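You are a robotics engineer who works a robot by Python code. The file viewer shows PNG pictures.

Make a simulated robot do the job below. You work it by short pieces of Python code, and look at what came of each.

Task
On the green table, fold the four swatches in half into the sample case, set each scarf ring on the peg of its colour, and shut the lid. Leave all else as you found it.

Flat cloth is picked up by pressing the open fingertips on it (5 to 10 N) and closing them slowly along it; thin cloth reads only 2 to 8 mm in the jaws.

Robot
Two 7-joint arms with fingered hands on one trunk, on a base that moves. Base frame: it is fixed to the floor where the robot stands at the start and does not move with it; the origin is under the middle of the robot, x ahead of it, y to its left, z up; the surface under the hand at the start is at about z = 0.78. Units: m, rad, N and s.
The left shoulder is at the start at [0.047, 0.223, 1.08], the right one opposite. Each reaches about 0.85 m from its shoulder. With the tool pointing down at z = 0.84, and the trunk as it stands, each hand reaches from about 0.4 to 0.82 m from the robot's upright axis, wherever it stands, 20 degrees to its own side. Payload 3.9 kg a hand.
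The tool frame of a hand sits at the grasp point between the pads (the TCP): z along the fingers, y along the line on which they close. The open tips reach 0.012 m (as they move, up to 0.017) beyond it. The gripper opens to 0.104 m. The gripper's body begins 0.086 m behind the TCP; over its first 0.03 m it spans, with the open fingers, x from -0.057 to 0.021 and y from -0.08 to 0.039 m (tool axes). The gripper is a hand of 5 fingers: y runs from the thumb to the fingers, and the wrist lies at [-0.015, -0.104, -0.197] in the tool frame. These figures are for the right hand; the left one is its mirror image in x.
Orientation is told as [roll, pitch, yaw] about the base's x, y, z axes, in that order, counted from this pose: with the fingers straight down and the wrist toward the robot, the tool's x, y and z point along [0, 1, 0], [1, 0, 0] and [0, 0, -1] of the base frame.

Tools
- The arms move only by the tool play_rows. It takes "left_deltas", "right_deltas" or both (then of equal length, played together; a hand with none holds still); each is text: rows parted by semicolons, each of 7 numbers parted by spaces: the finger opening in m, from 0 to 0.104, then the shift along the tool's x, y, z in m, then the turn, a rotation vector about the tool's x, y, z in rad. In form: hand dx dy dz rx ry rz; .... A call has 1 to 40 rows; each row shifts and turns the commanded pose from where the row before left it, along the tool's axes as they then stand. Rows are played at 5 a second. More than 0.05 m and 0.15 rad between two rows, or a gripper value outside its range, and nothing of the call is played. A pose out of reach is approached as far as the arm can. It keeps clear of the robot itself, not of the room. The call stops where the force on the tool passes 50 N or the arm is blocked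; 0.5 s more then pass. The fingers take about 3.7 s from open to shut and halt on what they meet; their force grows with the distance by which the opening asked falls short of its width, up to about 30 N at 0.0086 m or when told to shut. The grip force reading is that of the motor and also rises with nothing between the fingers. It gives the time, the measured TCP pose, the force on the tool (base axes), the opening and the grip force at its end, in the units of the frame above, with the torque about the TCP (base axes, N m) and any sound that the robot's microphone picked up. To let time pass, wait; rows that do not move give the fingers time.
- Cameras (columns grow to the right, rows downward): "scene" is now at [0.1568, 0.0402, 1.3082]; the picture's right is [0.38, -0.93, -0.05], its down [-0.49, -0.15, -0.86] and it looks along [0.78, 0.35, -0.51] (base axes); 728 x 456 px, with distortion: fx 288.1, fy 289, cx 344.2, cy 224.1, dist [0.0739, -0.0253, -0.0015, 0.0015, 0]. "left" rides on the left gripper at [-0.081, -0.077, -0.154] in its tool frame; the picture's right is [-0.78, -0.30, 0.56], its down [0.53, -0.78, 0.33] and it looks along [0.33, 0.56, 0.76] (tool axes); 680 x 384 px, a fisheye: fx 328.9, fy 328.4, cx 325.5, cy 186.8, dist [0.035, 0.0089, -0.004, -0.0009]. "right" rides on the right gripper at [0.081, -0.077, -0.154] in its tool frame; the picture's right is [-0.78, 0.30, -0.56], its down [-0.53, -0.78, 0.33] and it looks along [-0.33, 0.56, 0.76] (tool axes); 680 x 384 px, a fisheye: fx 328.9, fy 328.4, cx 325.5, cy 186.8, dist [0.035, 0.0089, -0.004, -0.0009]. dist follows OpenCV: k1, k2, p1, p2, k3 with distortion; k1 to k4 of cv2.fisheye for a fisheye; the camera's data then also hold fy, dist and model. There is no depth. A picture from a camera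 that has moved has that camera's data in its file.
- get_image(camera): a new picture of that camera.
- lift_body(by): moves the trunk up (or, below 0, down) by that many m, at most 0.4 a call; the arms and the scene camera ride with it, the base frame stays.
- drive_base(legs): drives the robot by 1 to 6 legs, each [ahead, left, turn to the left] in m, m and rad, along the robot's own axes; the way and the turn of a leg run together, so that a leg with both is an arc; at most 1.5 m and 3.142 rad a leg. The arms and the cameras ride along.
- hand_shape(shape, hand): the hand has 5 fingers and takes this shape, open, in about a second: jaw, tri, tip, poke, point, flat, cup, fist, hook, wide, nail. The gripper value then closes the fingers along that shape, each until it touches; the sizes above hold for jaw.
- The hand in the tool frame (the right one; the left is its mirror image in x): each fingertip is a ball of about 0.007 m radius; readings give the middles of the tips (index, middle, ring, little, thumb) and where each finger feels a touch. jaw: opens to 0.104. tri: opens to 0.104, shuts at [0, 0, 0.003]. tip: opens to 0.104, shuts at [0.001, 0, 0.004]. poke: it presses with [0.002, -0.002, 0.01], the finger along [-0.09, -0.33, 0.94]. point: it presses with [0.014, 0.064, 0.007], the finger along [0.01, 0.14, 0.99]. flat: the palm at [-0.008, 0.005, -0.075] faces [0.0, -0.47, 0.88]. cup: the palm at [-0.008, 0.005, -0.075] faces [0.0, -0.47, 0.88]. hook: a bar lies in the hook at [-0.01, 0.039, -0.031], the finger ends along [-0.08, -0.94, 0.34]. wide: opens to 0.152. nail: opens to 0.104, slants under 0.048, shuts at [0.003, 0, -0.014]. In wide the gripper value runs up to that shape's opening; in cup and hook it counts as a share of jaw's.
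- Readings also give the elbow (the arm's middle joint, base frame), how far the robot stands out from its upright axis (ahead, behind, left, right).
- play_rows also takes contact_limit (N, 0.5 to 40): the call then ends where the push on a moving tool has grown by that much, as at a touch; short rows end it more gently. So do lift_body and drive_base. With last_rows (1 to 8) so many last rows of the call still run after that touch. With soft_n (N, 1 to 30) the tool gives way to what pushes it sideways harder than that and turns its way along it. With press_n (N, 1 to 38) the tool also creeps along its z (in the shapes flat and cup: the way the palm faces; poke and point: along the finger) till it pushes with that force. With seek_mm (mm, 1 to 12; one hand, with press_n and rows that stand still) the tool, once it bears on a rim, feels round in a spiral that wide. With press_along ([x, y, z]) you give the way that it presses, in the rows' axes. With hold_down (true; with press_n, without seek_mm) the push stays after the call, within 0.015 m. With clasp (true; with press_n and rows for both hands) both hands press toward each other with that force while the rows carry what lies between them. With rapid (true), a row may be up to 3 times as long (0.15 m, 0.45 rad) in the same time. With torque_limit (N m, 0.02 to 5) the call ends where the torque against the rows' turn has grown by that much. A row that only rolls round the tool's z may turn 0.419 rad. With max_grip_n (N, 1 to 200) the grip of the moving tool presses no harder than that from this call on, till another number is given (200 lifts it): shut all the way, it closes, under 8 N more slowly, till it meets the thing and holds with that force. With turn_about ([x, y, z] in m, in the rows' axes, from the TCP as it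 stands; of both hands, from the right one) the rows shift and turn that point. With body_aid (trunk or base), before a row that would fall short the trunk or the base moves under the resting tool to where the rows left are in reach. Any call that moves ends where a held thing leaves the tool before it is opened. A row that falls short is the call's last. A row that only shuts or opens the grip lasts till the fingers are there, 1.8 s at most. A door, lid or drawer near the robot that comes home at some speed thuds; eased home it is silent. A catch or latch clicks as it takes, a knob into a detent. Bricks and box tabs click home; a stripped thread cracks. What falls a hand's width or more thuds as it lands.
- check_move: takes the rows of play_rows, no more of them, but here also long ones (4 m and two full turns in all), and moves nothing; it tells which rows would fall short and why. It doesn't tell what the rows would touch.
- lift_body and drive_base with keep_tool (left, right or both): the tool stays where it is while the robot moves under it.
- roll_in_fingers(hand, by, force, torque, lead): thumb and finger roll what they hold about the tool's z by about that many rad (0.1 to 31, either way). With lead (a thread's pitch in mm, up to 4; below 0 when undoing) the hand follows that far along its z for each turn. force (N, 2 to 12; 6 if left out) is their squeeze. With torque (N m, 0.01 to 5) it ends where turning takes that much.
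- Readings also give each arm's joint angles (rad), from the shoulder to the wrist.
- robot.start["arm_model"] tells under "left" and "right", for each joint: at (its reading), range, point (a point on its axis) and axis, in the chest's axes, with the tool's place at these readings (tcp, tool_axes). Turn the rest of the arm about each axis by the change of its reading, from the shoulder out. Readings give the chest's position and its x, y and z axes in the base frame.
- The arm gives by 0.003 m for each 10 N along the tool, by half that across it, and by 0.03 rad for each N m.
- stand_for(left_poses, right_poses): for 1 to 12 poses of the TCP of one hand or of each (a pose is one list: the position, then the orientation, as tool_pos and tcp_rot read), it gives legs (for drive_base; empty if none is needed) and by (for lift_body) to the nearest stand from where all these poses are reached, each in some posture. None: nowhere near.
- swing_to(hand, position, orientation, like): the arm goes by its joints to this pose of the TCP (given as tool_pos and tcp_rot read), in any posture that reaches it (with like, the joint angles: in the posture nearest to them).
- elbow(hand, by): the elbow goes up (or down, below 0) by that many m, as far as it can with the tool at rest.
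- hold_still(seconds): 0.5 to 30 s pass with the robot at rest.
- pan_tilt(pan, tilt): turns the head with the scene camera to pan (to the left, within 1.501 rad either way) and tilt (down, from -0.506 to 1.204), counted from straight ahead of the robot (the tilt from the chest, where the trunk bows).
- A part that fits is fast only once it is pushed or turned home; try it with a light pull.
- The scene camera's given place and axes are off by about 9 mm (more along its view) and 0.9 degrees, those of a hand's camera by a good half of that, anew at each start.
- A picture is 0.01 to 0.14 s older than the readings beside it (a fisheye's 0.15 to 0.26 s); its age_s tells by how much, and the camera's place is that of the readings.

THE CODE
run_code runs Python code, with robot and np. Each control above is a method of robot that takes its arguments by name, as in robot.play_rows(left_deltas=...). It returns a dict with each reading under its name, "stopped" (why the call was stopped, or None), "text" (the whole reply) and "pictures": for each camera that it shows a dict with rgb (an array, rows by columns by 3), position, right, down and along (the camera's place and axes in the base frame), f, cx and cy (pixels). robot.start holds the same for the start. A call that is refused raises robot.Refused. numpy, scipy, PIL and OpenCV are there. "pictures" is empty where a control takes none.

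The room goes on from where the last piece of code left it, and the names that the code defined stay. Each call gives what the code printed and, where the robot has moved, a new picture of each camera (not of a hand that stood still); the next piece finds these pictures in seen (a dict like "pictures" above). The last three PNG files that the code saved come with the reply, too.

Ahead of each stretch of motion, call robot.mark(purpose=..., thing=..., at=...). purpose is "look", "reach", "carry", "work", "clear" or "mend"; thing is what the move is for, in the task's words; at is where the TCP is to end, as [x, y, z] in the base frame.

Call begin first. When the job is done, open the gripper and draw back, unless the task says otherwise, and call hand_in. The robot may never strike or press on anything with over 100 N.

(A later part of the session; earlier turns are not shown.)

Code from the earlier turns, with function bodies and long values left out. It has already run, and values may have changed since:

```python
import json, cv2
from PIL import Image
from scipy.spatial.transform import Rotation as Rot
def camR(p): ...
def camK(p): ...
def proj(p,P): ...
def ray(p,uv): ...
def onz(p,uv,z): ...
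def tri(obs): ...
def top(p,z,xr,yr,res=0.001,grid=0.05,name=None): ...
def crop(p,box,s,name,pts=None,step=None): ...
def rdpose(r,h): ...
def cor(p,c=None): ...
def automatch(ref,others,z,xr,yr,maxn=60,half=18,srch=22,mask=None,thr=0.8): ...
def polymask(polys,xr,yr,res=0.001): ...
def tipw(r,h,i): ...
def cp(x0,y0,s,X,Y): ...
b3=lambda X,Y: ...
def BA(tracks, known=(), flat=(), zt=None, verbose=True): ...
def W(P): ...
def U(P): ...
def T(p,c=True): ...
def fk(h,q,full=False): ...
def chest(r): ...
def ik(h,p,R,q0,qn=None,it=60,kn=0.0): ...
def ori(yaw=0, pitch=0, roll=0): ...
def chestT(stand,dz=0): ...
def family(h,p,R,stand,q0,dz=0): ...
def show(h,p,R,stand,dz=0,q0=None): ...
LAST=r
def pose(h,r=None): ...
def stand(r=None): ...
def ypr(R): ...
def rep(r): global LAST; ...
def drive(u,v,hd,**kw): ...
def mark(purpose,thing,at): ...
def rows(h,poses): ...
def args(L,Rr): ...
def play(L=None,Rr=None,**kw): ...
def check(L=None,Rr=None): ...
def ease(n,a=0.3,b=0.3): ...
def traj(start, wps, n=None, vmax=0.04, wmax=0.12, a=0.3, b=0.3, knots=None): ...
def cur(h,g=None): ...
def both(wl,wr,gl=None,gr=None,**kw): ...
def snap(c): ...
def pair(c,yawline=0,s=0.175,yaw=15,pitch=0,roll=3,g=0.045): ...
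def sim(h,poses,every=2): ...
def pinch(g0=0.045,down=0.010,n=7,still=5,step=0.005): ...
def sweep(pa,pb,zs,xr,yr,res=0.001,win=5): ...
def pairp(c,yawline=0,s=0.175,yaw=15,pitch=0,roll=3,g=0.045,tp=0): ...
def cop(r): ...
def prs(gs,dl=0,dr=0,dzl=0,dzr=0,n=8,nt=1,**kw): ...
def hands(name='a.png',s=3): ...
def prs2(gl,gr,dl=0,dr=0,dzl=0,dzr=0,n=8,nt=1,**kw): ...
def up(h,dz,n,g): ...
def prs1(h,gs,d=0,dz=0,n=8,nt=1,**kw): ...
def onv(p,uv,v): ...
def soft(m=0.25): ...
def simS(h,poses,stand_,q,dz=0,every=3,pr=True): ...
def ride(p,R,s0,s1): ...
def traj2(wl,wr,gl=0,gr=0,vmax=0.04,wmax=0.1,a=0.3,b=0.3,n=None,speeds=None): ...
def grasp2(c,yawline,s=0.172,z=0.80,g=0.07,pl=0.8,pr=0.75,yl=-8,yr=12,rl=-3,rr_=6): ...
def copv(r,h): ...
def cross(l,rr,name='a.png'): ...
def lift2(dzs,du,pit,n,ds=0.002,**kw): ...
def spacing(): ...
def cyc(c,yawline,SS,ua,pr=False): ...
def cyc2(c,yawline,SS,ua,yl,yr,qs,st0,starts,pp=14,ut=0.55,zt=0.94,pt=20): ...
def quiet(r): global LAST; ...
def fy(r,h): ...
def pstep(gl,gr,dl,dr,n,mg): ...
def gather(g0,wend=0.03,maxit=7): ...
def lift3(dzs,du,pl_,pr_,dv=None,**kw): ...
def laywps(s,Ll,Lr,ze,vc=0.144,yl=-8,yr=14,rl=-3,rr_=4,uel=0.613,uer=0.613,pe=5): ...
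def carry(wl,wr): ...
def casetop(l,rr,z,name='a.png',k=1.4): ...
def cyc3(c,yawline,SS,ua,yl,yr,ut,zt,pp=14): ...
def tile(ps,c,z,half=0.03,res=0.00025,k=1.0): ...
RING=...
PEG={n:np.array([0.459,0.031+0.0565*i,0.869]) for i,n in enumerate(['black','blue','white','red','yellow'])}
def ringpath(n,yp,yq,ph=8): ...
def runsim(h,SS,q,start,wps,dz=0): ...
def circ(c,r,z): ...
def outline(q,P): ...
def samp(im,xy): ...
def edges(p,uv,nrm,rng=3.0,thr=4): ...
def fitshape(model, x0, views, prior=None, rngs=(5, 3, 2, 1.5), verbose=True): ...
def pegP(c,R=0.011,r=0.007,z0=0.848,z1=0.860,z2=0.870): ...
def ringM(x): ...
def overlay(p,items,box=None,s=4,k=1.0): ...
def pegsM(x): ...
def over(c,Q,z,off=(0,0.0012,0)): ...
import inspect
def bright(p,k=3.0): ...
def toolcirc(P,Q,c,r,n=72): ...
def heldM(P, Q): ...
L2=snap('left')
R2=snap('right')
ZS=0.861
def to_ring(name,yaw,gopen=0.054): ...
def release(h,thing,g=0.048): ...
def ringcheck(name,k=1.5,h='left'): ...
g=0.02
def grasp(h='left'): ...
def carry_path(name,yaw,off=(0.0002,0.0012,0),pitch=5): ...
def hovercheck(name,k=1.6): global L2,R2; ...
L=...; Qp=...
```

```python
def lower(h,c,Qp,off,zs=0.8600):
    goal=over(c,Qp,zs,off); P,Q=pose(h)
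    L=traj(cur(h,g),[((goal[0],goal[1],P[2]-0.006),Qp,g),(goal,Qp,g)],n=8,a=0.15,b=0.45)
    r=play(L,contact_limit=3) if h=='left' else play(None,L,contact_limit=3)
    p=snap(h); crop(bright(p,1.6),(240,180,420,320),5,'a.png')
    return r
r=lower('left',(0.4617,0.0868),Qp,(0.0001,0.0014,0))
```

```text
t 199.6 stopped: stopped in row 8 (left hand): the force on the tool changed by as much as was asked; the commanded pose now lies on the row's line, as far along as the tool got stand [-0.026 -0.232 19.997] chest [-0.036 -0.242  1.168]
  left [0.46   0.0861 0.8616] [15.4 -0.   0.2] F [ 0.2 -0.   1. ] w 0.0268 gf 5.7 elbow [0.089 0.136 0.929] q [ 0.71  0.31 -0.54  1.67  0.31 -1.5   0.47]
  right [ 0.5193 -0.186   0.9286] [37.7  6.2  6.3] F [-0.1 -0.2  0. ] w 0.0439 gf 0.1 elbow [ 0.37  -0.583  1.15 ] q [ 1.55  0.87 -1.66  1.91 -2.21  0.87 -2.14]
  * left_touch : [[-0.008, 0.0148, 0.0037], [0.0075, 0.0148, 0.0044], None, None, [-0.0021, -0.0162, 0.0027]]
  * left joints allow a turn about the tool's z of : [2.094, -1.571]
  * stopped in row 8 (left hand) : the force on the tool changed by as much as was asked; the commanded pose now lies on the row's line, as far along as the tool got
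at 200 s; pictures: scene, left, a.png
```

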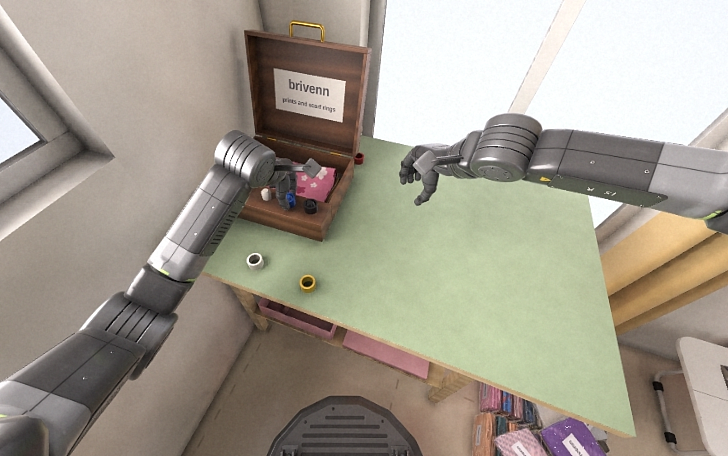

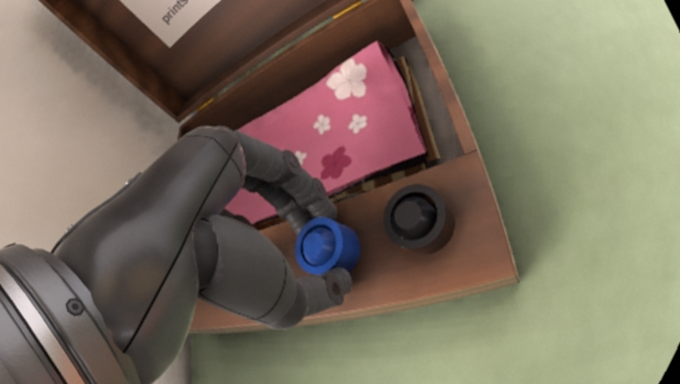

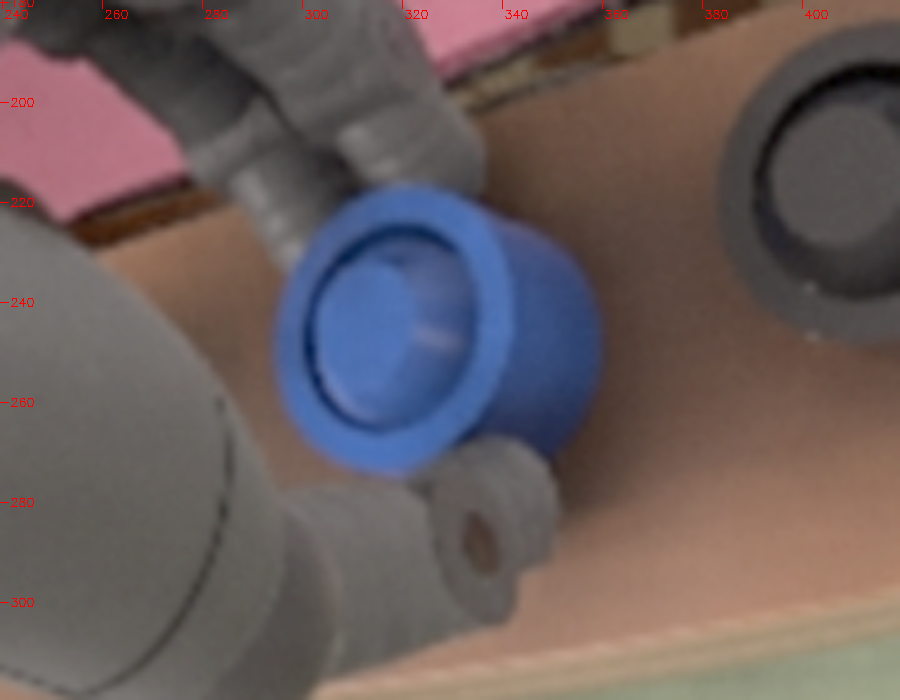

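```python
L,tgt=to_ring('white',18); sim('left',L,2)
if 'every row' in check(L):
    release('left','blue scarf ring')
    if LAST['left_grip_width']>0.043:
        L,tgt=to_ring('white',18)
        mark('reach','white scarf ring',tgt); play(L)
        x=ringcheck('white',1.2)
```

```text
left 0 [0.46  0.086 0.867] elbow [0.09  0.135 0.931] [ 0.72  0.31 -0.53  1.66  0.32 -1.51  0.47] 0.0
   left 2 [0.455 0.087 0.894] elbow [0.094 0.14  0.937] [ 0.74  0.31 -0.52  1.72  0.34 -1.57  0.48] 0.0
   left 4 [0.4   0.096 0.897] elbow [0.045 0.158 0.919] [ 0.6   0.42 -0.47  1.97  0.33 -1.61  0.53] 0.0
   left 6 [0.35  0.102 0.877] elbow [-0.005  0.168  0.908] [ 0.45  0.51 -0.42  2.12  0.34 -1.61  0.56] 0.0
   left 8 [0.32  0.105 0.831] elbow [-0.047  0.167  0.899] [ 0.31  0.55 -0.4   2.13  0.32 -1.52  0.57] 0.0
   left 10 [0.317 0.106 0.8  ] elbow [-0.062  0.161  0.894] [ 0.25  0.55 -0.42  2.08  0.29 -1.43  0.57] 0.0
   left 11 [0.317 0.106 0.796] elbow [-0.063  0.161  0.893] [ 0.25  0.55 -0.42  2.08  0.28 -1.42  0.57] 0.0
every row is in reach
left fingertips at the last pose, as now bent (base frame): [[0.313, 0.166, 0.792], [0.305, 0.181, 0.792], [0.276, 0.185, 0.862], [0.268, 0.194, 0.867], [0.272, 0.153, 0.793]]
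t 201.3 stopped: None stand [-0.026 -0.232 19.997] chest [-0.036 -0.242  1.168]
  left [0.46   0.0859 0.8614] [15.4 -0.   0.2] F [ 0.1  0.3 -0.1] w 0.0473 gf 0.2 elbow [0.089 0.136 0.929] q [ 0.71  0.31 -0.54  1.67  0.31 -1.5   0.47]
  right [ 0.5194 -0.186   0.9287] [37.7  6.2  6.3] F [-0.2 -0.3 -0.1] w 0.0439 gf 0.1 elbow [ 0.37  -0.583  1.15 ] q [ 1.55  0.87 -1.66  1.91 -2.21  0.87 -2.14]
  * left_mean force : [-0.05, 0.27, 0.32]
  * right_mean force : [-0.07, -0.16, -0.01]
  * left joints allow a turn about the tool's z of : [2.094, -1.571]
t 204.2 stopped: None stand [-0.026 -0.232 19.997] chest [-0.037 -0.242  1.168]
  left [0.3169 0.1065 0.7961] [18.  -0.  -0.2] F [-0.2  0.4 -0.6] w 0.0524 gf 0.0 elbow [-0.065  0.159  0.891] q [ 0.24  0.55 -0.41  2.08  0.28 -1.42  0.56]
  right [ 0.519  -0.1857  0.9289] [37.7  6.2  6.3] F [-0.1 -0.2  0. ] w 0.0439 gf 0.1 elbow [ 0.37  -0.583  1.15 ] q [ 1.55  0.87 -1.66  1.9  -2.2   0.87 -2.14]
  * left joints allow a turn about the tool's z of : [3.84, -1.396]
fit [-0.0001  0.0002 -0.0054 -0.      0.0003] med px 0.17 n 147
at 204 s; pictures: scene, left, a.png
```

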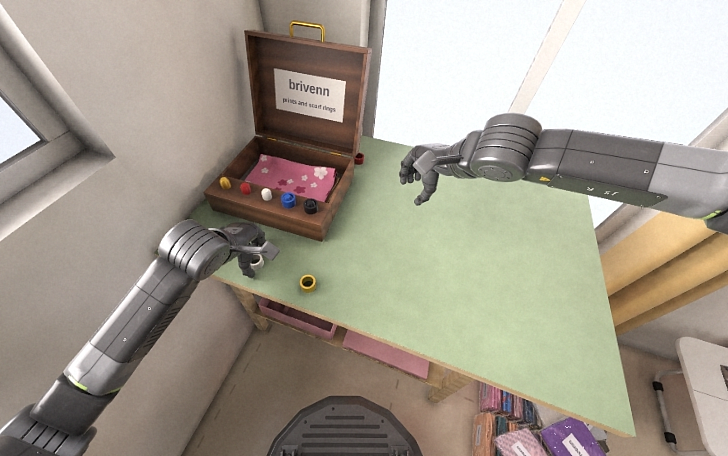

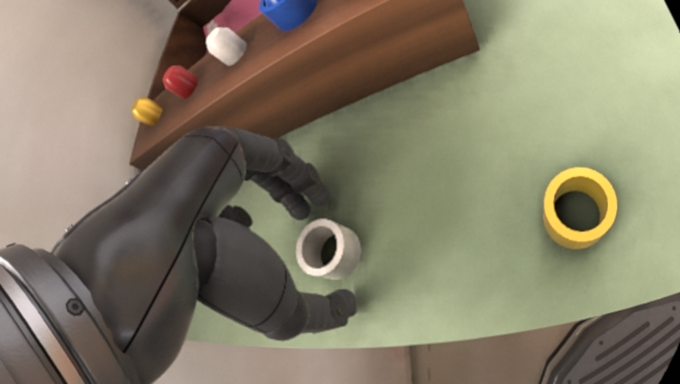

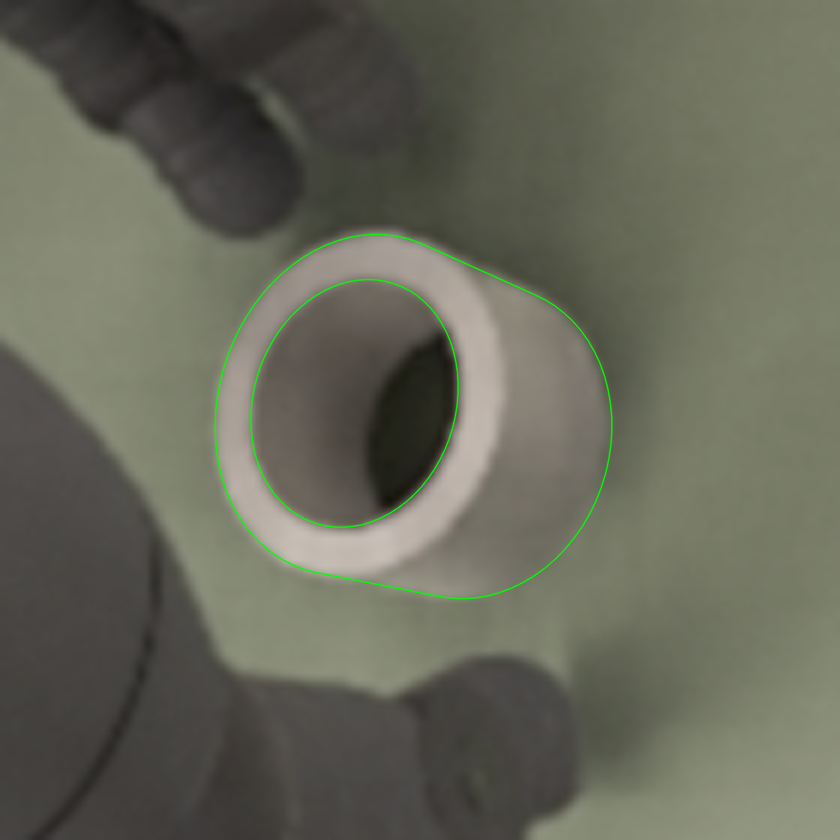

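```python
for k in PEG: PEG[k]=PEG[k]+np.array([-0.0007,-0.0003,-0.002])
if grasp():
    L,goal,Qp=carry_path('white',18,off=(0.0001,0.0014,0))
    sim('left',L,3)
    if 'every row' in check(L):
        mark('carry','white scarf ring',(goal[0],goal[1],ZS)); play(L)
        x=hovercheck('white',1.3)
```

```text
t 205.7 stopped: None stand [-0.026 -0.232 19.997] chest [-0.037 -0.242  1.168]
  left [0.317  0.1066 0.7963] [18.   0.1 -0.2] F [-0.4  0.5 -0.6] w 0.0271 gf 4.6 elbow [-0.065  0.159  0.891] q [ 0.24  0.55 -0.41  2.08  0.28 -1.42  0.56]
  right [ 0.519  -0.1857  0.9288] [37.7  6.2  6.3] F [-0.  -0.2 -0.1] w 0.0439 gf 0.1 elbow [ 0.37  -0.583  1.15 ] q [ 1.55  0.87 -1.66  1.9  -2.2   0.87 -2.14]
  * left_mean force : [-0.44, 0.44, -0.55]
  * left_touch : [[-0.0062, 0.0146, 0.0042], [0.0063, 0.0144, 0.0035], None, None, [0.0003, -0.0163, 0.003]]
  * right_mean force : [-0.1, -0.14, -0.01]
  * left joints allow a turn about the tool's z of : [3.84, -1.396]
   left 0 [0.317 0.107 0.801] elbow [-0.063  0.159  0.892] [ 0.25  0.55 -0.4   2.08  0.29 -1.43  0.56] 0.0
   left 3 [0.333 0.111 0.855] elbow [-0.034  0.168  0.902] [ 0.36  0.54 -0.38  2.13  0.33 -1.54  0.55] 0.0
   left 6 [0.4   0.131 0.895] elbow [0.034 0.169 0.923] [ 0.59  0.46 -0.41  1.93  0.36 -1.56  0.49] 0.0
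   left 9 [0.456 0.143 0.894] elbow [0.087 0.159 0.947] [ 0.76  0.38 -0.45  1.64  0.39 -1.53  0.42] 0.0
   left 10 [0.459 0.143 0.891] elbow [0.089 0.158 0.947] [ 0.77  0.37 -0.45  1.62  0.39 -1.52  0.41] 0.0001
every row is in reach
left fingertips at the last pose, as now bent (base frame): [[0.446, 0.229, 0.886], [0.438, 0.244, 0.886], [0.407, 0.245, 0.951], [0.401, 0.256, 0.957], [0.405, 0.217, 0.887]]
t 208.3 stopped: None stand [-0.026 -0.232 19.997] chest [-0.036 -0.242  1.168]
  left [0.4605 0.1426 0.8903] [17.9  0.   0.3] F [-0.2  0.6 -0.4] w 0.0261 gf 4.7 elbow [0.09  0.158 0.946] q [ 0.76  0.36 -0.45  1.63  0.38 -1.53  0.41]
  right [ 0.5193 -0.1858  0.9288] [37.7  6.2  6.3] F [-0.3 -0.3  0. ] w 0.0439 gf 0.1 elbow [ 0.37  -0.583  1.15 ] q [ 1.55  0.87 -1.66  1.91 -2.21  0.87 -2.14]
  * left_touch : [[-0.0055, 0.0156, 0.0038], [0.0063, 0.0146, 0.0034], None, None, [-0.0004, -0.0162, 0.0024]]
  * left joints allow a turn about the tool's z of : [1.92, -2.269]
fit [-0.0001  0.0009 -0.0058 -0.0371  0.0248] med px 0.19 n 142
ring bottom centre [0.4619 0.1436 0.8746] peg [0.4608 0.1436 0.87  ]
at 208 s; pictures: scene, left, b.png
```

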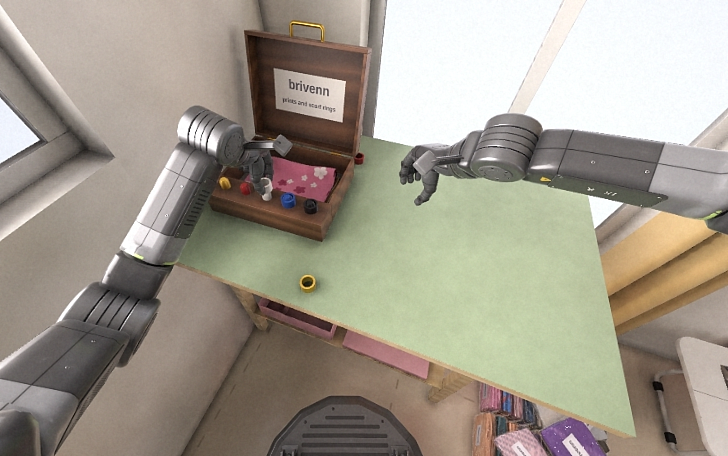

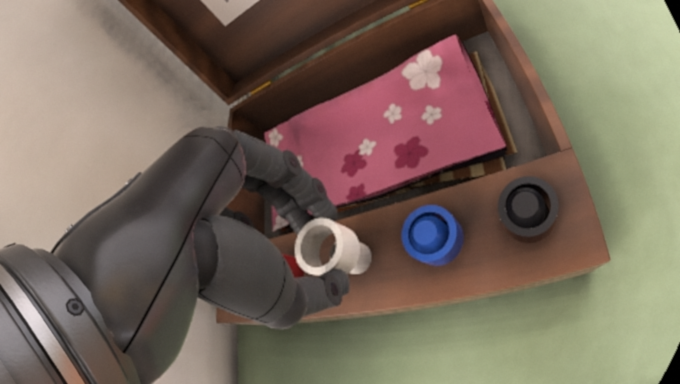

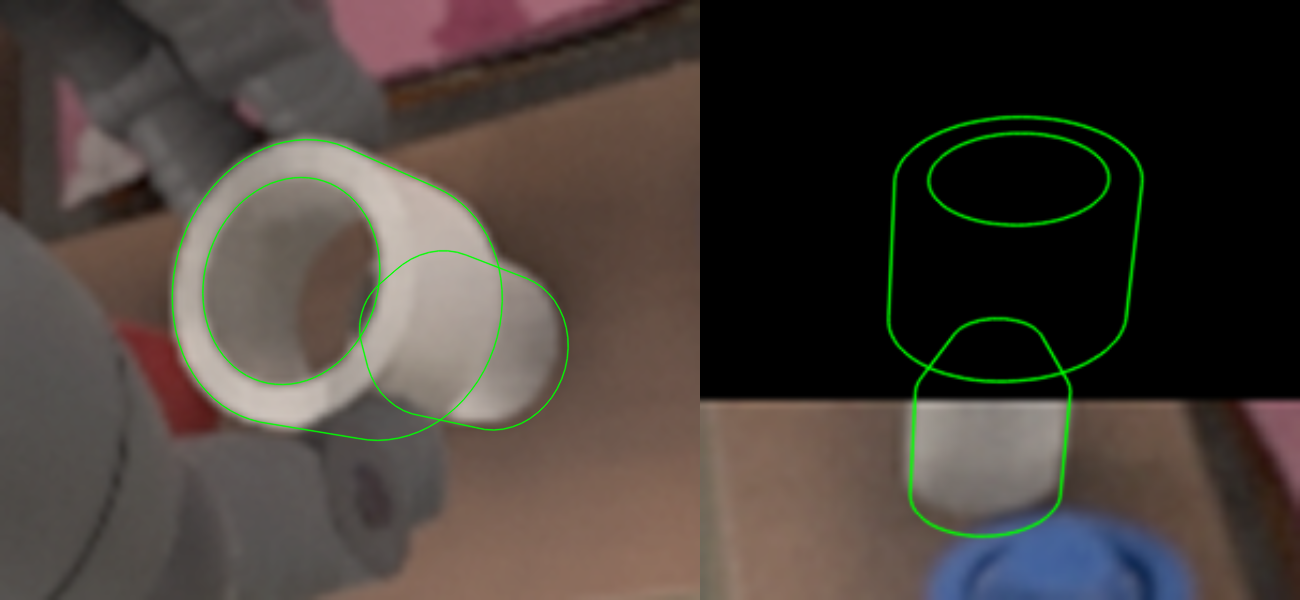

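```python
r=lower('left',(0.4611,0.1439),Qp,(0.0001,0.0013,0))
```

```text
t 210.8 stopped: stopped in row 8 (left hand): the force on the tool changed by as much as was asked; the commanded pose now lies on the row's line, as far along as the tool got stand [-0.026 -0.232 19.997] chest [-0.037 -0.242  1.168]
  left [0.4596 0.1431 0.8614] [18.  -0.  -0.2] F [-0.4  1.   0.8] w 0.0261 gf 6.4 elbow [0.079 0.154 0.935] q [ 0.71  0.37 -0.45  1.61  0.36 -1.46  0.41]
  right [ 0.5193 -0.1857  0.9286] [37.8  6.2  6.3] F [-0.1 -0.2  0.1] w 0.0439 gf 0.1 elbow [ 0.37  -0.583  1.15 ] q [ 1.55  0.87 -1.66  1.91 -2.2   0.87 -2.14]
  * left_touch : [[-0.0067, 0.0148, 0.004], [0.0057, 0.0158, 0.0039], None, None, [-0.0002, -0.0161, 0.0033]]
  * left joints allow a turn about the tool's z of : [1.92, -2.094]
  * stopped in row 8 (left hand) : the force on the tool changed by as much as was asked; the commanded pose now lies on the row's line, as far along as the tool got
at 211 s; pictures: scene, left, a.png
```

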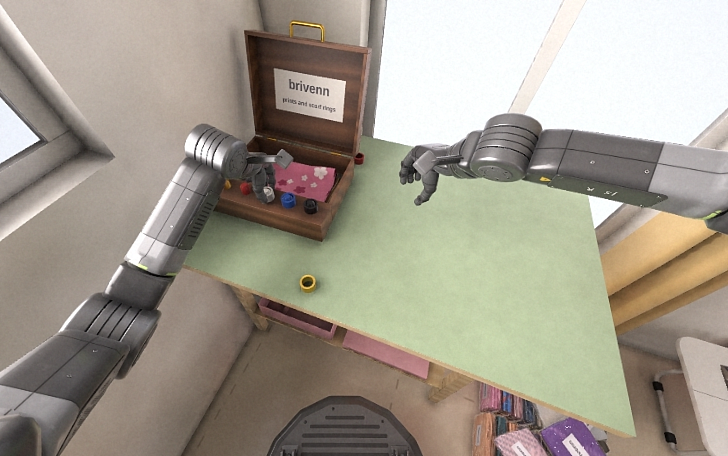

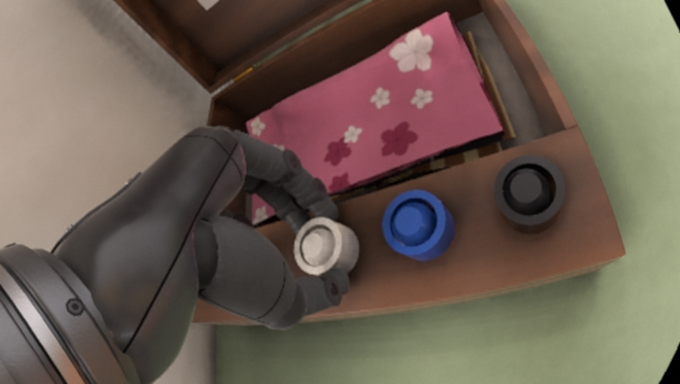

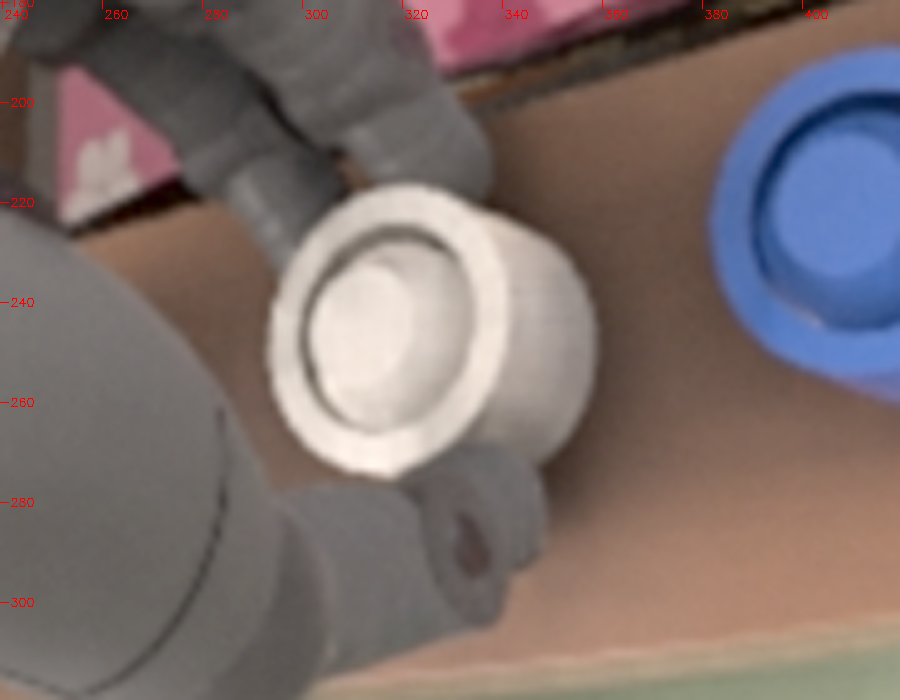

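```python
L,tgt=to_ring('yellow',10); sim('left',L,2)
if 'every row' in check(L):
    release('left','white scarf ring')
    if LAST['left_grip_width']>0.043:
        L,tgt=to_ring('yellow',10)
        mark('reach','yellow scarf ring',tgt); play(L)
        x=ringcheck('yellow',1.2)
```

```text
left 0 [0.46  0.143 0.865] elbow [0.081 0.153 0.937] [ 0.72  0.36 -0.45  1.6   0.36 -1.46  0.41] 0.0
   left 2 [0.458 0.143 0.889] elbow [0.086 0.157 0.944] [ 0.75  0.37 -0.44  1.63  0.38 -1.51  0.41] 0.0002
   left 4 [0.434 0.108 0.899] elbow [0.072 0.152 0.931] [ 0.69  0.37 -0.46  1.81  0.35 -1.58  0.46] 0.0
   left 6 [0.402 0.061 0.897] elbow [0.055 0.141 0.913] [ 0.6   0.36 -0.51  1.99  0.29 -1.64  0.53] 0.0
   left 8 [0.366 0.022 0.889] elbow [0.037 0.131 0.898] [ 0.52  0.35 -0.57  2.14  0.24 -1.7   0.58] 0.0
   left 10 [ 0.325 -0.013  0.858] elbow [0.006 0.12  0.882] [ 0.41  0.36 -0.65  2.23  0.17 -1.71  0.62] 0.0
   left 12 [ 0.31  -0.027  0.824] elbow [-0.019  0.114  0.873] [ 0.32  0.37 -0.7   2.22  0.11 -1.64  0.65] 0.0
   left 14 [ 0.308 -0.029  0.799] elbow [-0.032  0.113  0.87 ] [ 0.28  0.38 -0.72  2.18  0.08 -1.56  0.66] 0.0002
   left 15 [ 0.308 -0.029  0.796] elbow [-0.033  0.113  0.87 ] [ 0.28  0.38 -0.72  2.17  0.07 -1.55  0.66] 0.0
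every row is in reach
left fingertips at the last pose, as now bent (base frame): [[0.329, 0.029, 0.792], [0.323, 0.046, 0.792], [0.295, 0.052, 0.862], [0.289, 0.063, 0.868], [0.288, 0.023, 0.794]]
t 212.5 stopped: None stand [-0.026 -0.232 19.997] chest [-0.036 -0.242  1.168]
  left [0.4597 0.1429 0.8611] [18.  -0.  -0.3] F [-0.1  0.4 -0.5] w 0.0475 gf 0.1 elbow [0.079 0.154 0.935] q [ 0.71  0.37 -0.45  1.61  0.36 -1.46  0.41]
  right [ 0.5194 -0.1859  0.9287] [37.7  6.2  6.3] F [-0.1 -0.2  0. ] w 0.0439 gf 0.0 elbow [ 0.37  -0.583  1.15 ] q [ 1.55  0.87 -1.66  1.91 -2.21  0.87 -2.14]
  * left_mean force : [-0.24, 0.52, -0.06]
  * right_mean force : [-0.1, -0.21, 0.04]
  * left joints allow a turn about the tool's z of : [1.92, -2.094]
t 216.0 stopped: None stand [-0.026 -0.232 19.997] chest [-0.037 -0.243  1.168]
  left [ 0.3076 -0.029   0.7965] [10.1 -0.1  0. ] F [-0.6  0.2 -0.3] w 0.0529 gf 0.1 elbow [-0.033  0.113  0.87 ] q [ 0.28  0.38 -0.72  2.18  0.07 -1.56  0.66]
  right [ 0.5191 -0.1862  0.9288] [37.7  6.3  6.3] F [-0.1 -0.2  0. ] w 0.0439 gf 0.1 elbow [ 0.37  -0.583  1.15 ] q [ 1.55  0.87 -1.66  1.9  -2.2   0.86 -2.14]
  * left joints allow a turn about the tool's z of : [4.189, -1.047]
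fit [-0.0003 -0.0005 -0.002  -0.      0.    ] med px 0.21 n 151
at 216 s; pictures: scene, left, a.png
```

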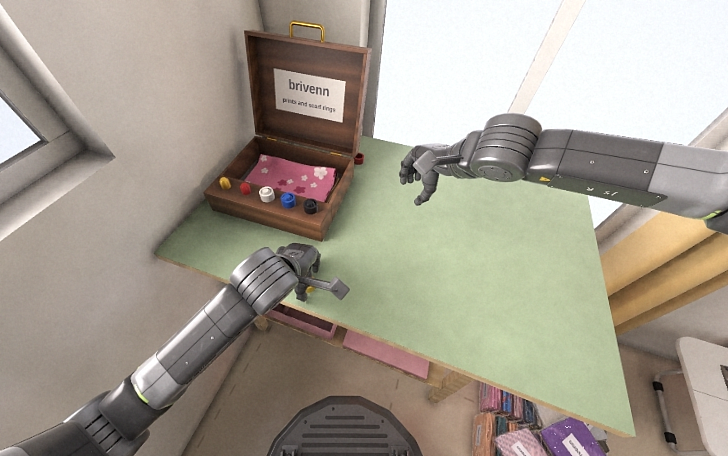

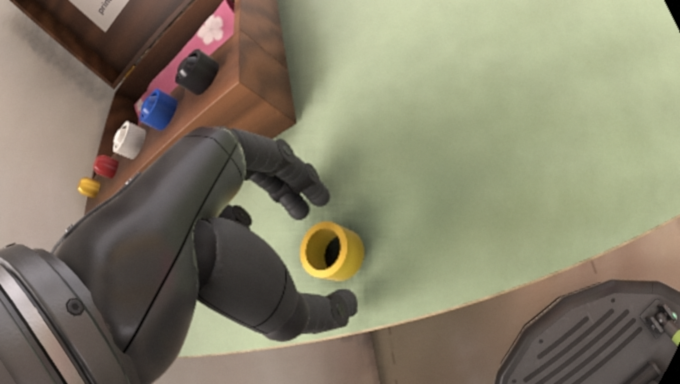

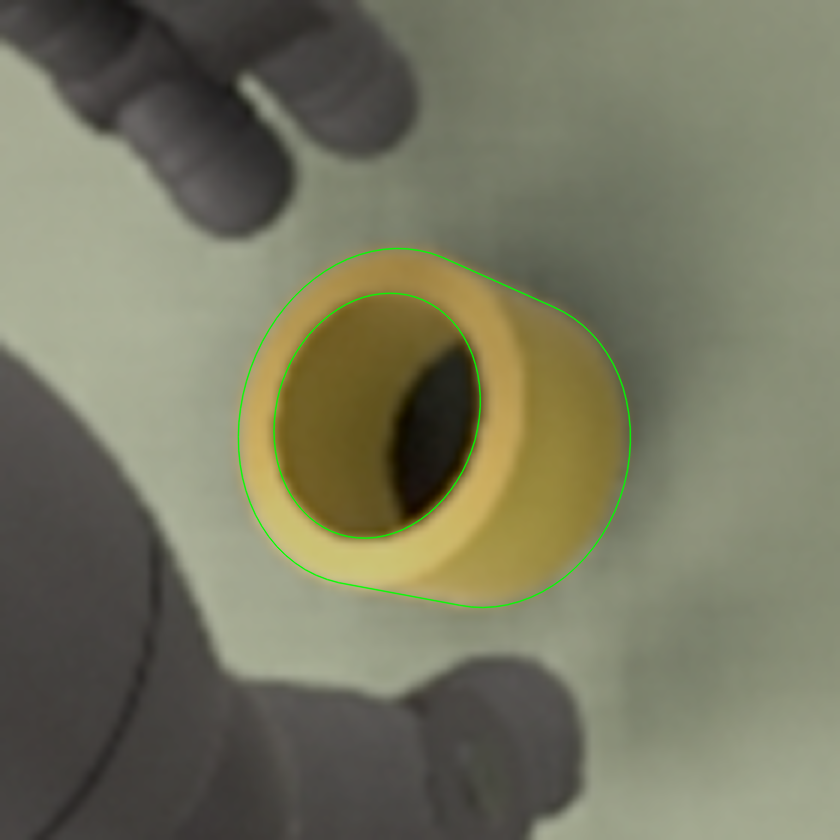

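```python
if grasp():
    P,Q=pose('left'); Qp=ori(25,0,0); goal=over(PEG['yellow']+[0.0002,0.0003,0],Qp,0.891,(0.0001,0.0013,0))
    wl=[((P[0]+0.003,P[1]+0.005,0.828),ori(10,1,0),g),((0.362,0.085,0.888),ori(16,6,0),g),((0.44,0.236,0.901),ori(24,1.5,0),g),(goal,Qp,g)]
    L=traj(cur('left',g),wl,vmax=0.036)
    C_,CR_=chest(LAST)
    E,er,Qs=simS('left',L,stand(),np.array(LAST['left_joint angles']),0.08,every=2)
    sim('left',L,4)
    if 'every row' in check(L) and E[:,1].max()<0.235:
        mark('carry','yellow scarf ring',(goal[0],goal[1],ZS)); play(L)
        x=hovercheck('yellow',1.5)
```

```text
t 217.5 stopped: None stand [-0.026 -0.232 19.997] chest [-0.037 -0.243  1.168]
  left [ 0.3076 -0.0289  0.7967] [10.  -0.1 -0. ] F [-0.6  0.3 -0.2] w 0.0293 gf 5.0 elbow [-0.033  0.113  0.87 ] q [ 0.28  0.38 -0.72  2.18  0.07 -1.56  0.66]
  right [ 0.5191 -0.1861  0.9288] [37.7  6.3  6.3] F [-0.2 -0.1  0.1] w 0.0439 gf 0.1 elbow [ 0.37  -0.583  1.15 ] q [ 1.55  0.87 -1.66  1.9  -2.2   0.86 -2.14]
  * left_mean force : [-0.62, 0.26, -0.26]
  * left_touch : [[-0.0065, 0.0149, 0.004], [0.0056, 0.0154, 0.0026], None, None, [-0.0017, -0.0163, 0.0037]]
  * right_mean force : [-0.15, -0.17, 0.04]
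  * left joints allow a turn about the tool's z of : [4.189, -1.047]
   left 0 [ 0.308 -0.029  0.8  ] elbow [-0.06   0.109  0.942] [ 0.2   0.38 -0.77  1.99 -0.02 -1.31  0.7 ] 0.0
   left 2 [ 0.31  -0.025  0.825] elbow [-0.055  0.114  0.945] [ 0.22  0.39 -0.75  2.05  0.   -1.37  0.69] 0.0
   left 4 [ 0.322 -0.001  0.855] elbow [-0.047  0.128  0.952] [ 0.26  0.42 -0.7   2.1   0.05 -1.4   0.67] 0.0
   left 6 [0.349 0.058 0.882] elbow [-0.037  0.153  0.966] [ 0.32  0.48 -0.59  2.06  0.15 -1.37  0.64] 0.0
   left 8 [0.375 0.113 0.892] elbow [-0.023  0.171  0.981] [ 0.4   0.52 -0.52  1.95  0.24 -1.33  0.6 ] 0.0
   left 10 [0.402 0.17  0.898] elbow [-0.001  0.185  0.997] [ 0.5   0.54 -0.47  1.78  0.34 -1.3   0.54] 0.0
   left 12 [0.43  0.221 0.901] elbow [0.028 0.193 1.015] [ 0.63  0.53 -0.45  1.57  0.41 -1.26  0.46] 0.0
   left 14 [0.45  0.249 0.896] elbow [0.052 0.193 1.028] [ 0.71  0.5  -0.45  1.39  0.44 -1.23  0.4 ] 0.0
   left 16 [0.458 0.257 0.891] elbow [0.061 0.192 1.032] [ 0.74  0.48 -0.46  1.32  0.44 -1.2   0.38] 0.0001
   left 0 [ 0.308 -0.029  0.8  ] elbow [-0.032  0.113  0.871] [ 0.29  0.38 -0.72  2.18  0.08 -1.56  0.66] 0.0
   left 4 [ 0.322 -0.001  0.855] elbow [-0.009  0.129  0.883] [ 0.38  0.4  -0.63  2.25  0.17 -1.66  0.63] 0.0
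   left 8 [0.375 0.113 0.892] elbow [0.01  0.17  0.914] [ 0.51  0.5  -0.42  2.06  0.34 -1.56  0.54] 0.0
   left 12 [0.43  0.221 0.901] elbow [0.053 0.191 0.953] [ 0.72  0.51 -0.35  1.65  0.45 -1.48  0.39] 0.0
   left 16 [0.458 0.257 0.891] elbow [0.079 0.191 0.971] [ 0.82  0.48 -0.36  1.41  0.46 -1.41  0.32] 0.0
every row is in reach
left fingertips at the last pose, as now bent (base frame): [[0.421, 0.345, 0.887], [0.411, 0.358, 0.888], [0.38, 0.355, 0.953], [0.373, 0.364, 0.958], [0.382, 0.326, 0.888]]
t 221.5 stopped: None stand [-0.026 -0.232 19.997] chest [-0.036 -0.242  1.168]
  left [0.458  0.2571 0.8909] [24.8 -0.1  0.1] F [-0.7 -0.3 -0.8] w 0.0293 gf 5.9 elbow [0.08  0.19  0.969] q [ 0.82  0.48 -0.35  1.43  0.44 -1.42  0.31]
  right [ 0.5191 -0.1855  0.9288] [37.8  6.2  6.3] F [-0.1 -0.2  0. ] w 0.0439 gf 0.0 elbow [ 0.37  -0.583  1.15 ] q [ 1.55  0.87 -1.66  1.91 -2.21  0.87 -2.14]
  * left_touch : [[-0.0068, 0.0146, 0.0041], [0.0075, 0.0157, 0.0026], None, None, [-0.0009, -0.0167, 0.0031]]
  * left joints allow a turn about the tool's z of : [1.396, -1.745]
fit [ 0.0002  0.0009 -0.0055 -0.0106  0.0064] med px 0.17 n 135
ring bottom centre [0.4588 0.2579 0.8749] peg [0.4585 0.2574 0.87  ]
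at 221 s; pictures: scene, left, b.png
```

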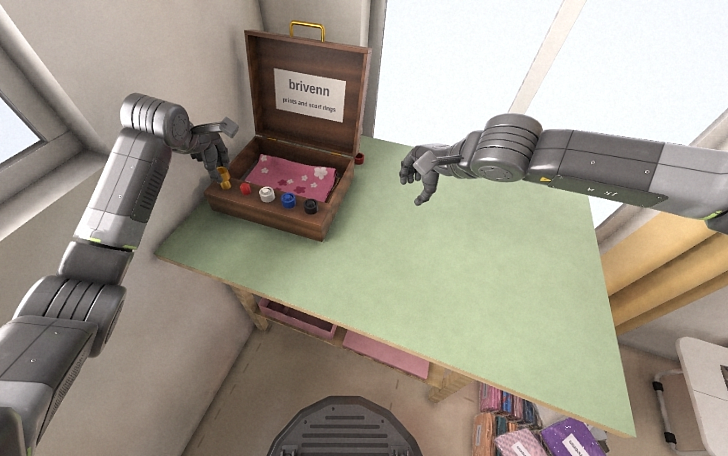

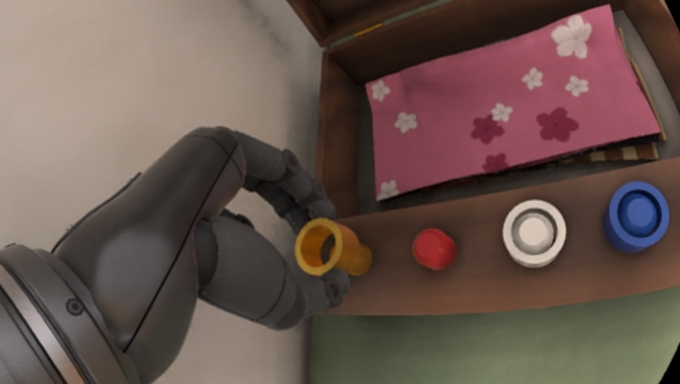

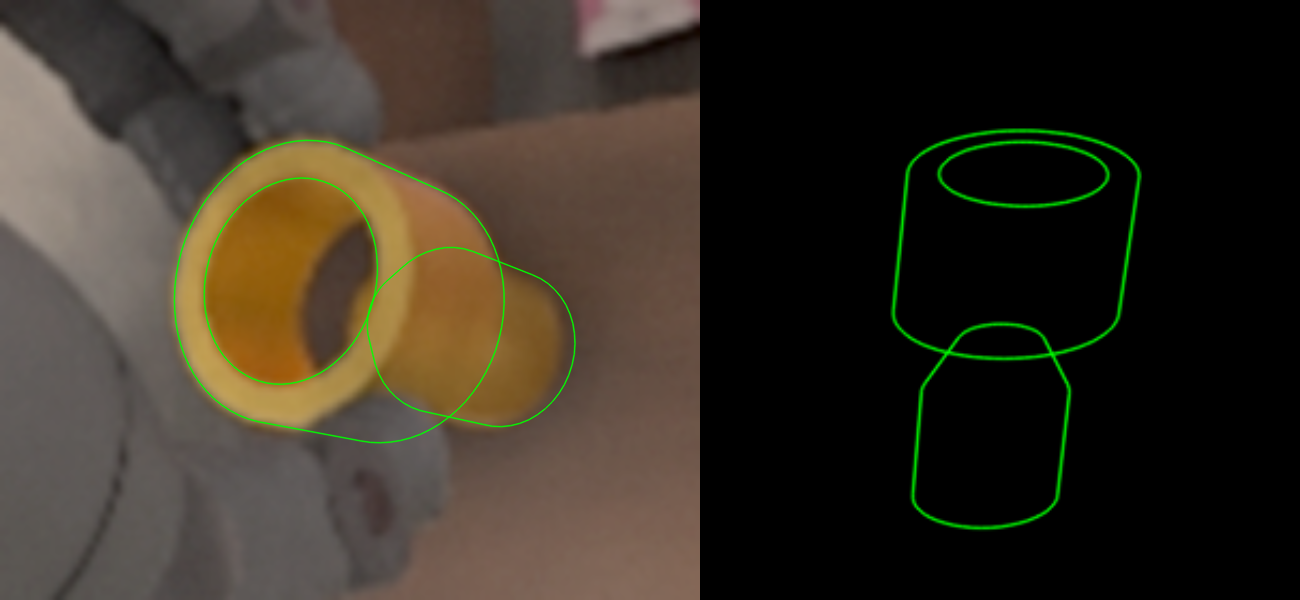

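```python
Lb=bright(L2,1.6)
def pegM1(x): return [(pegP(x,0.0105,0.0065,0.845,0.863,0.871),'hull')]
xr=fitshape(pegM1,PEG['red'][:2],[Lb],prior=[0.01,0.01]); print(PEG['red'])
def onM(x): return [(np.vstack([circ(x,0.0165,0.845),circ(x,0.0165,0.8665)]),'hull'),(circ(x,0.012,0.8665),'loop')]
xw=fitshape(onM,PEG['white'][:2],[Lb],prior=[0.01,0.01]); print(PEG['white'])
xb=fitshape(onM,PEG['blue'][:2],[Lb],prior=[0.01,0.01]); print(PEG['blue'])
yy=PEG['yellow'][:2]+[-0.0003,0.0012]
im=overlay(Lb,pegM1(xr)+onM(xw)+pegM1(yy),box=(280,180,580,300),s=5); Image.fromarray(im).save('a.png')
LY=L2
```

```text
fit [0.4605 0.2018] med px 0.41 n 36
[0.4597 0.2006 0.87  ]
fit [0.4612 0.1431] med px 0.59 n 100
[0.4608 0.1436 0.87  ]
fit [0.4616 0.0852] med px 0.38 n 99
[0.4618 0.0866 0.87  ]
at 221 s; pictures: a.png
```

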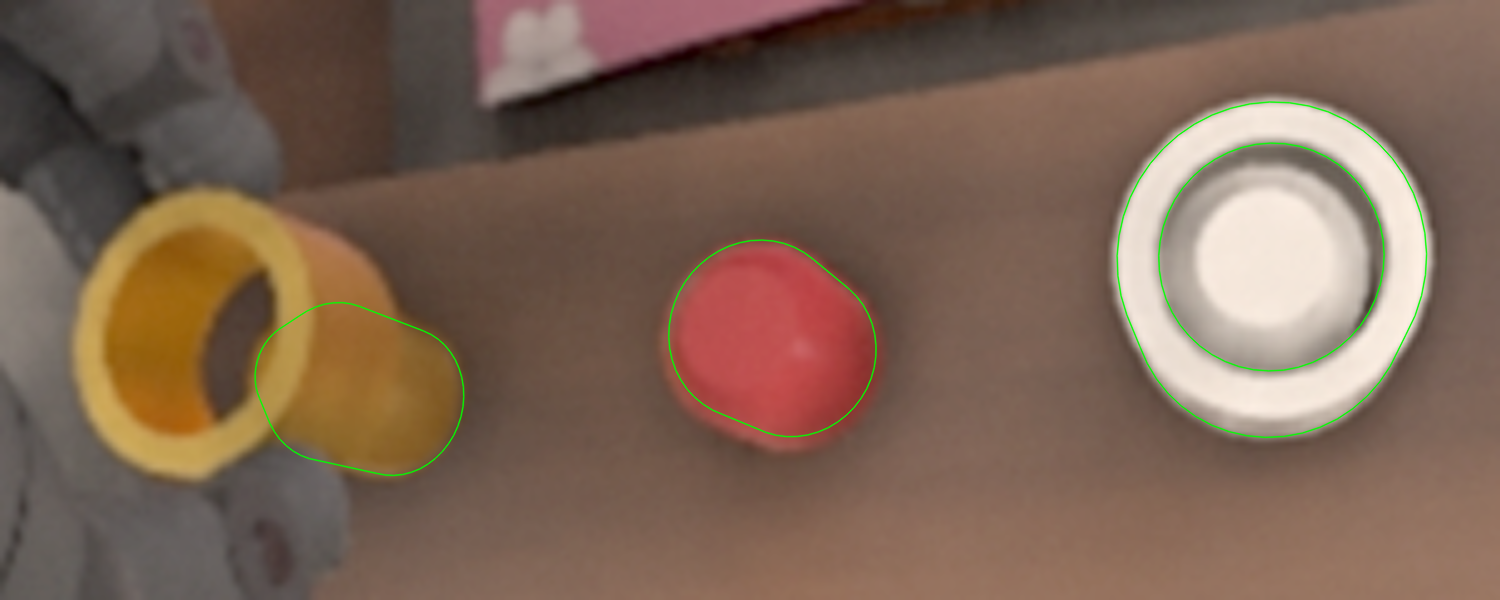

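```python
r=lower('left',(0.4586,0.2583),Qp,(0.0002,0.0011,0))
```

```text
t 223.9 stopped: stopped in row 8 (left hand): the force on the tool changed by as much as was asked; the commanded pose now lies on the row's line, as far along as the tool got stand [-0.026 -0.232 19.997] chest [-0.036 -0.242  1.168]
  left [0.4577 0.2572 0.8623] [24.8 -0.1  0.1] F [-0.4  0.3  1.1] w 0.0293 gf 6.3 elbow [0.073 0.186 0.959] q [ 0.77  0.47 -0.35  1.4   0.43 -1.35  0.31]
  right [ 0.5192 -0.1855  0.9286] [37.8  6.2  6.3] F [-0.2 -0.2  0. ] w 0.0439 gf 0.0 elbow [ 0.37  -0.583  1.15 ] q [ 1.55  0.87 -1.66  1.91 -2.21  0.87 -2.14]
  * left_touch : [[-0.0071, 0.0148, 0.0036], [0.007, 0.0145, 0.003], None, None, [-0.0017, -0.0159, 0.0039]]
  * left joints allow a turn about the tool's z of : [1.396, -1.745]
  * stopped in row 8 (left hand) : the force on the tool changed by as much as was asked; the commanded pose now lies on the row's line, as far along as the tool got
at 224 s; pictures: scene, left, a.png
```

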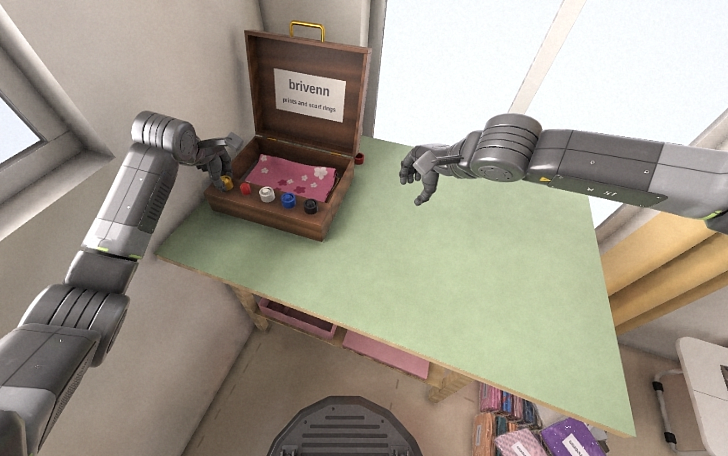

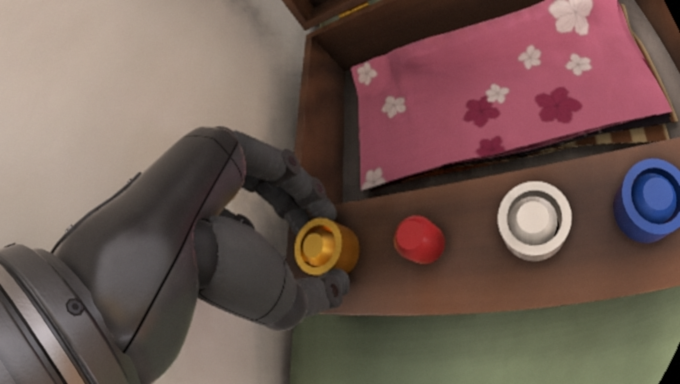

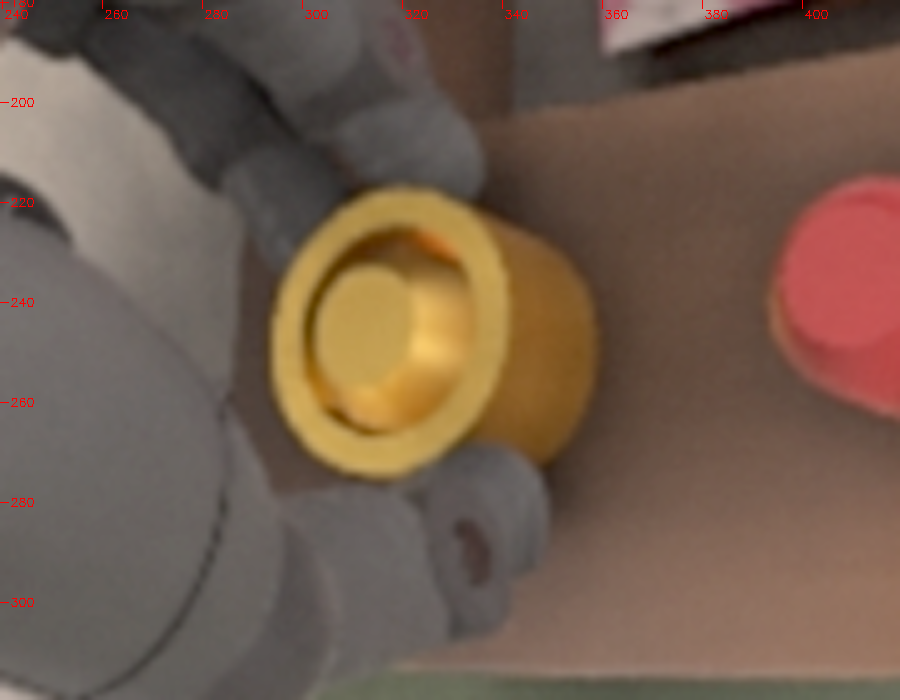

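```python
S3=snap('scene'); R3=snap('right')
xr_=fitshape(ringM,[0.744,0.0,0.8015,0.0165,0.012],[bright(R3,1.5)],prior=[0.02,0.02,0.0001,0.0001,0.0001])
a=overlay(bright(R3,1.5),ringM(xr_),box=(270,40,390,140),s=7); b=overlay(bright(S3,1.5),ringM(xr_),box=(335,135,385,185),s=14)
Image.fromarray(np.hstack([a,b])).save('a.png')
crop(S3,(230,10,390,180),6,'b.png')
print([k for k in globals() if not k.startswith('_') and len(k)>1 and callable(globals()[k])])
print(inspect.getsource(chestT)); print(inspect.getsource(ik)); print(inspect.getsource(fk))
```

```text
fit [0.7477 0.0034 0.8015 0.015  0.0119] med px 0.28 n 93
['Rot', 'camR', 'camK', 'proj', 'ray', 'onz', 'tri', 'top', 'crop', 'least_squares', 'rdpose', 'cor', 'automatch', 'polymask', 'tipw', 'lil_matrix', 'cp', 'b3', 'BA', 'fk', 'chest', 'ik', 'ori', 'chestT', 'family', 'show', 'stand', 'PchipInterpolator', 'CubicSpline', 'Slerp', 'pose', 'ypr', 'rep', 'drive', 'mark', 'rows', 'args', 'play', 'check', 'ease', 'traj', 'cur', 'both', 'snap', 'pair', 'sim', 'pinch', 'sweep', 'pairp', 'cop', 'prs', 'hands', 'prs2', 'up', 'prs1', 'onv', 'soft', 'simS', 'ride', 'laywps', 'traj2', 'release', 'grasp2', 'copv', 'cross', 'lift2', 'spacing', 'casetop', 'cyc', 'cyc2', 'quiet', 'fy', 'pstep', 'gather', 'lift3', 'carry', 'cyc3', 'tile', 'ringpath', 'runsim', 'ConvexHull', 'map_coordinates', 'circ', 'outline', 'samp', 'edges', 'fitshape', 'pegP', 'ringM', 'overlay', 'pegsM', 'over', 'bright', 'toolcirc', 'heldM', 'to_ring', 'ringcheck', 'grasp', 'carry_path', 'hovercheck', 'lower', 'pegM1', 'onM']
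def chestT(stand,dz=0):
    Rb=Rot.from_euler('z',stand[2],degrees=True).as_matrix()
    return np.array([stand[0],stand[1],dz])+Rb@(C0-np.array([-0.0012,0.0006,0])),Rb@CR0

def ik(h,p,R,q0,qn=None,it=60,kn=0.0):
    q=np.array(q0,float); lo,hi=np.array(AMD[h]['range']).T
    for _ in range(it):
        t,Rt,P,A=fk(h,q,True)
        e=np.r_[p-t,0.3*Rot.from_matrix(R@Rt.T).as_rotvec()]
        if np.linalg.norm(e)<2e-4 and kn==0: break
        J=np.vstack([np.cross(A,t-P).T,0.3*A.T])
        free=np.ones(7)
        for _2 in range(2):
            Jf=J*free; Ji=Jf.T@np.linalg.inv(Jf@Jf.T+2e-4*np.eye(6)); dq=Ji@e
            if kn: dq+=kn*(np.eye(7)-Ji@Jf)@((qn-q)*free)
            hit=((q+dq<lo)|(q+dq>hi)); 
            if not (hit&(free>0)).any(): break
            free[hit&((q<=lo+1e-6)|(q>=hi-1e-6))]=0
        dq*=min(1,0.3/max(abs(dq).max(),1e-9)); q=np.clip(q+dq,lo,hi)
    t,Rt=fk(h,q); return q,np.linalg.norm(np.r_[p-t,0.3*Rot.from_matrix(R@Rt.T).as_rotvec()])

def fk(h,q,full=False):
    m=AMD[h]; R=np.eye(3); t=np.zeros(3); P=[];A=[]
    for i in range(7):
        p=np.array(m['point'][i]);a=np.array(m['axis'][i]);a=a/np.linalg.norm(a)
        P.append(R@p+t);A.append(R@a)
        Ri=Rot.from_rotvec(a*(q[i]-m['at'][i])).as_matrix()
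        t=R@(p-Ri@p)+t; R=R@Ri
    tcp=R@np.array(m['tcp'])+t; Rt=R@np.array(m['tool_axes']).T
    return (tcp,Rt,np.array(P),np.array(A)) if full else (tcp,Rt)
at 224 s; pictures: a.png, b.png
```

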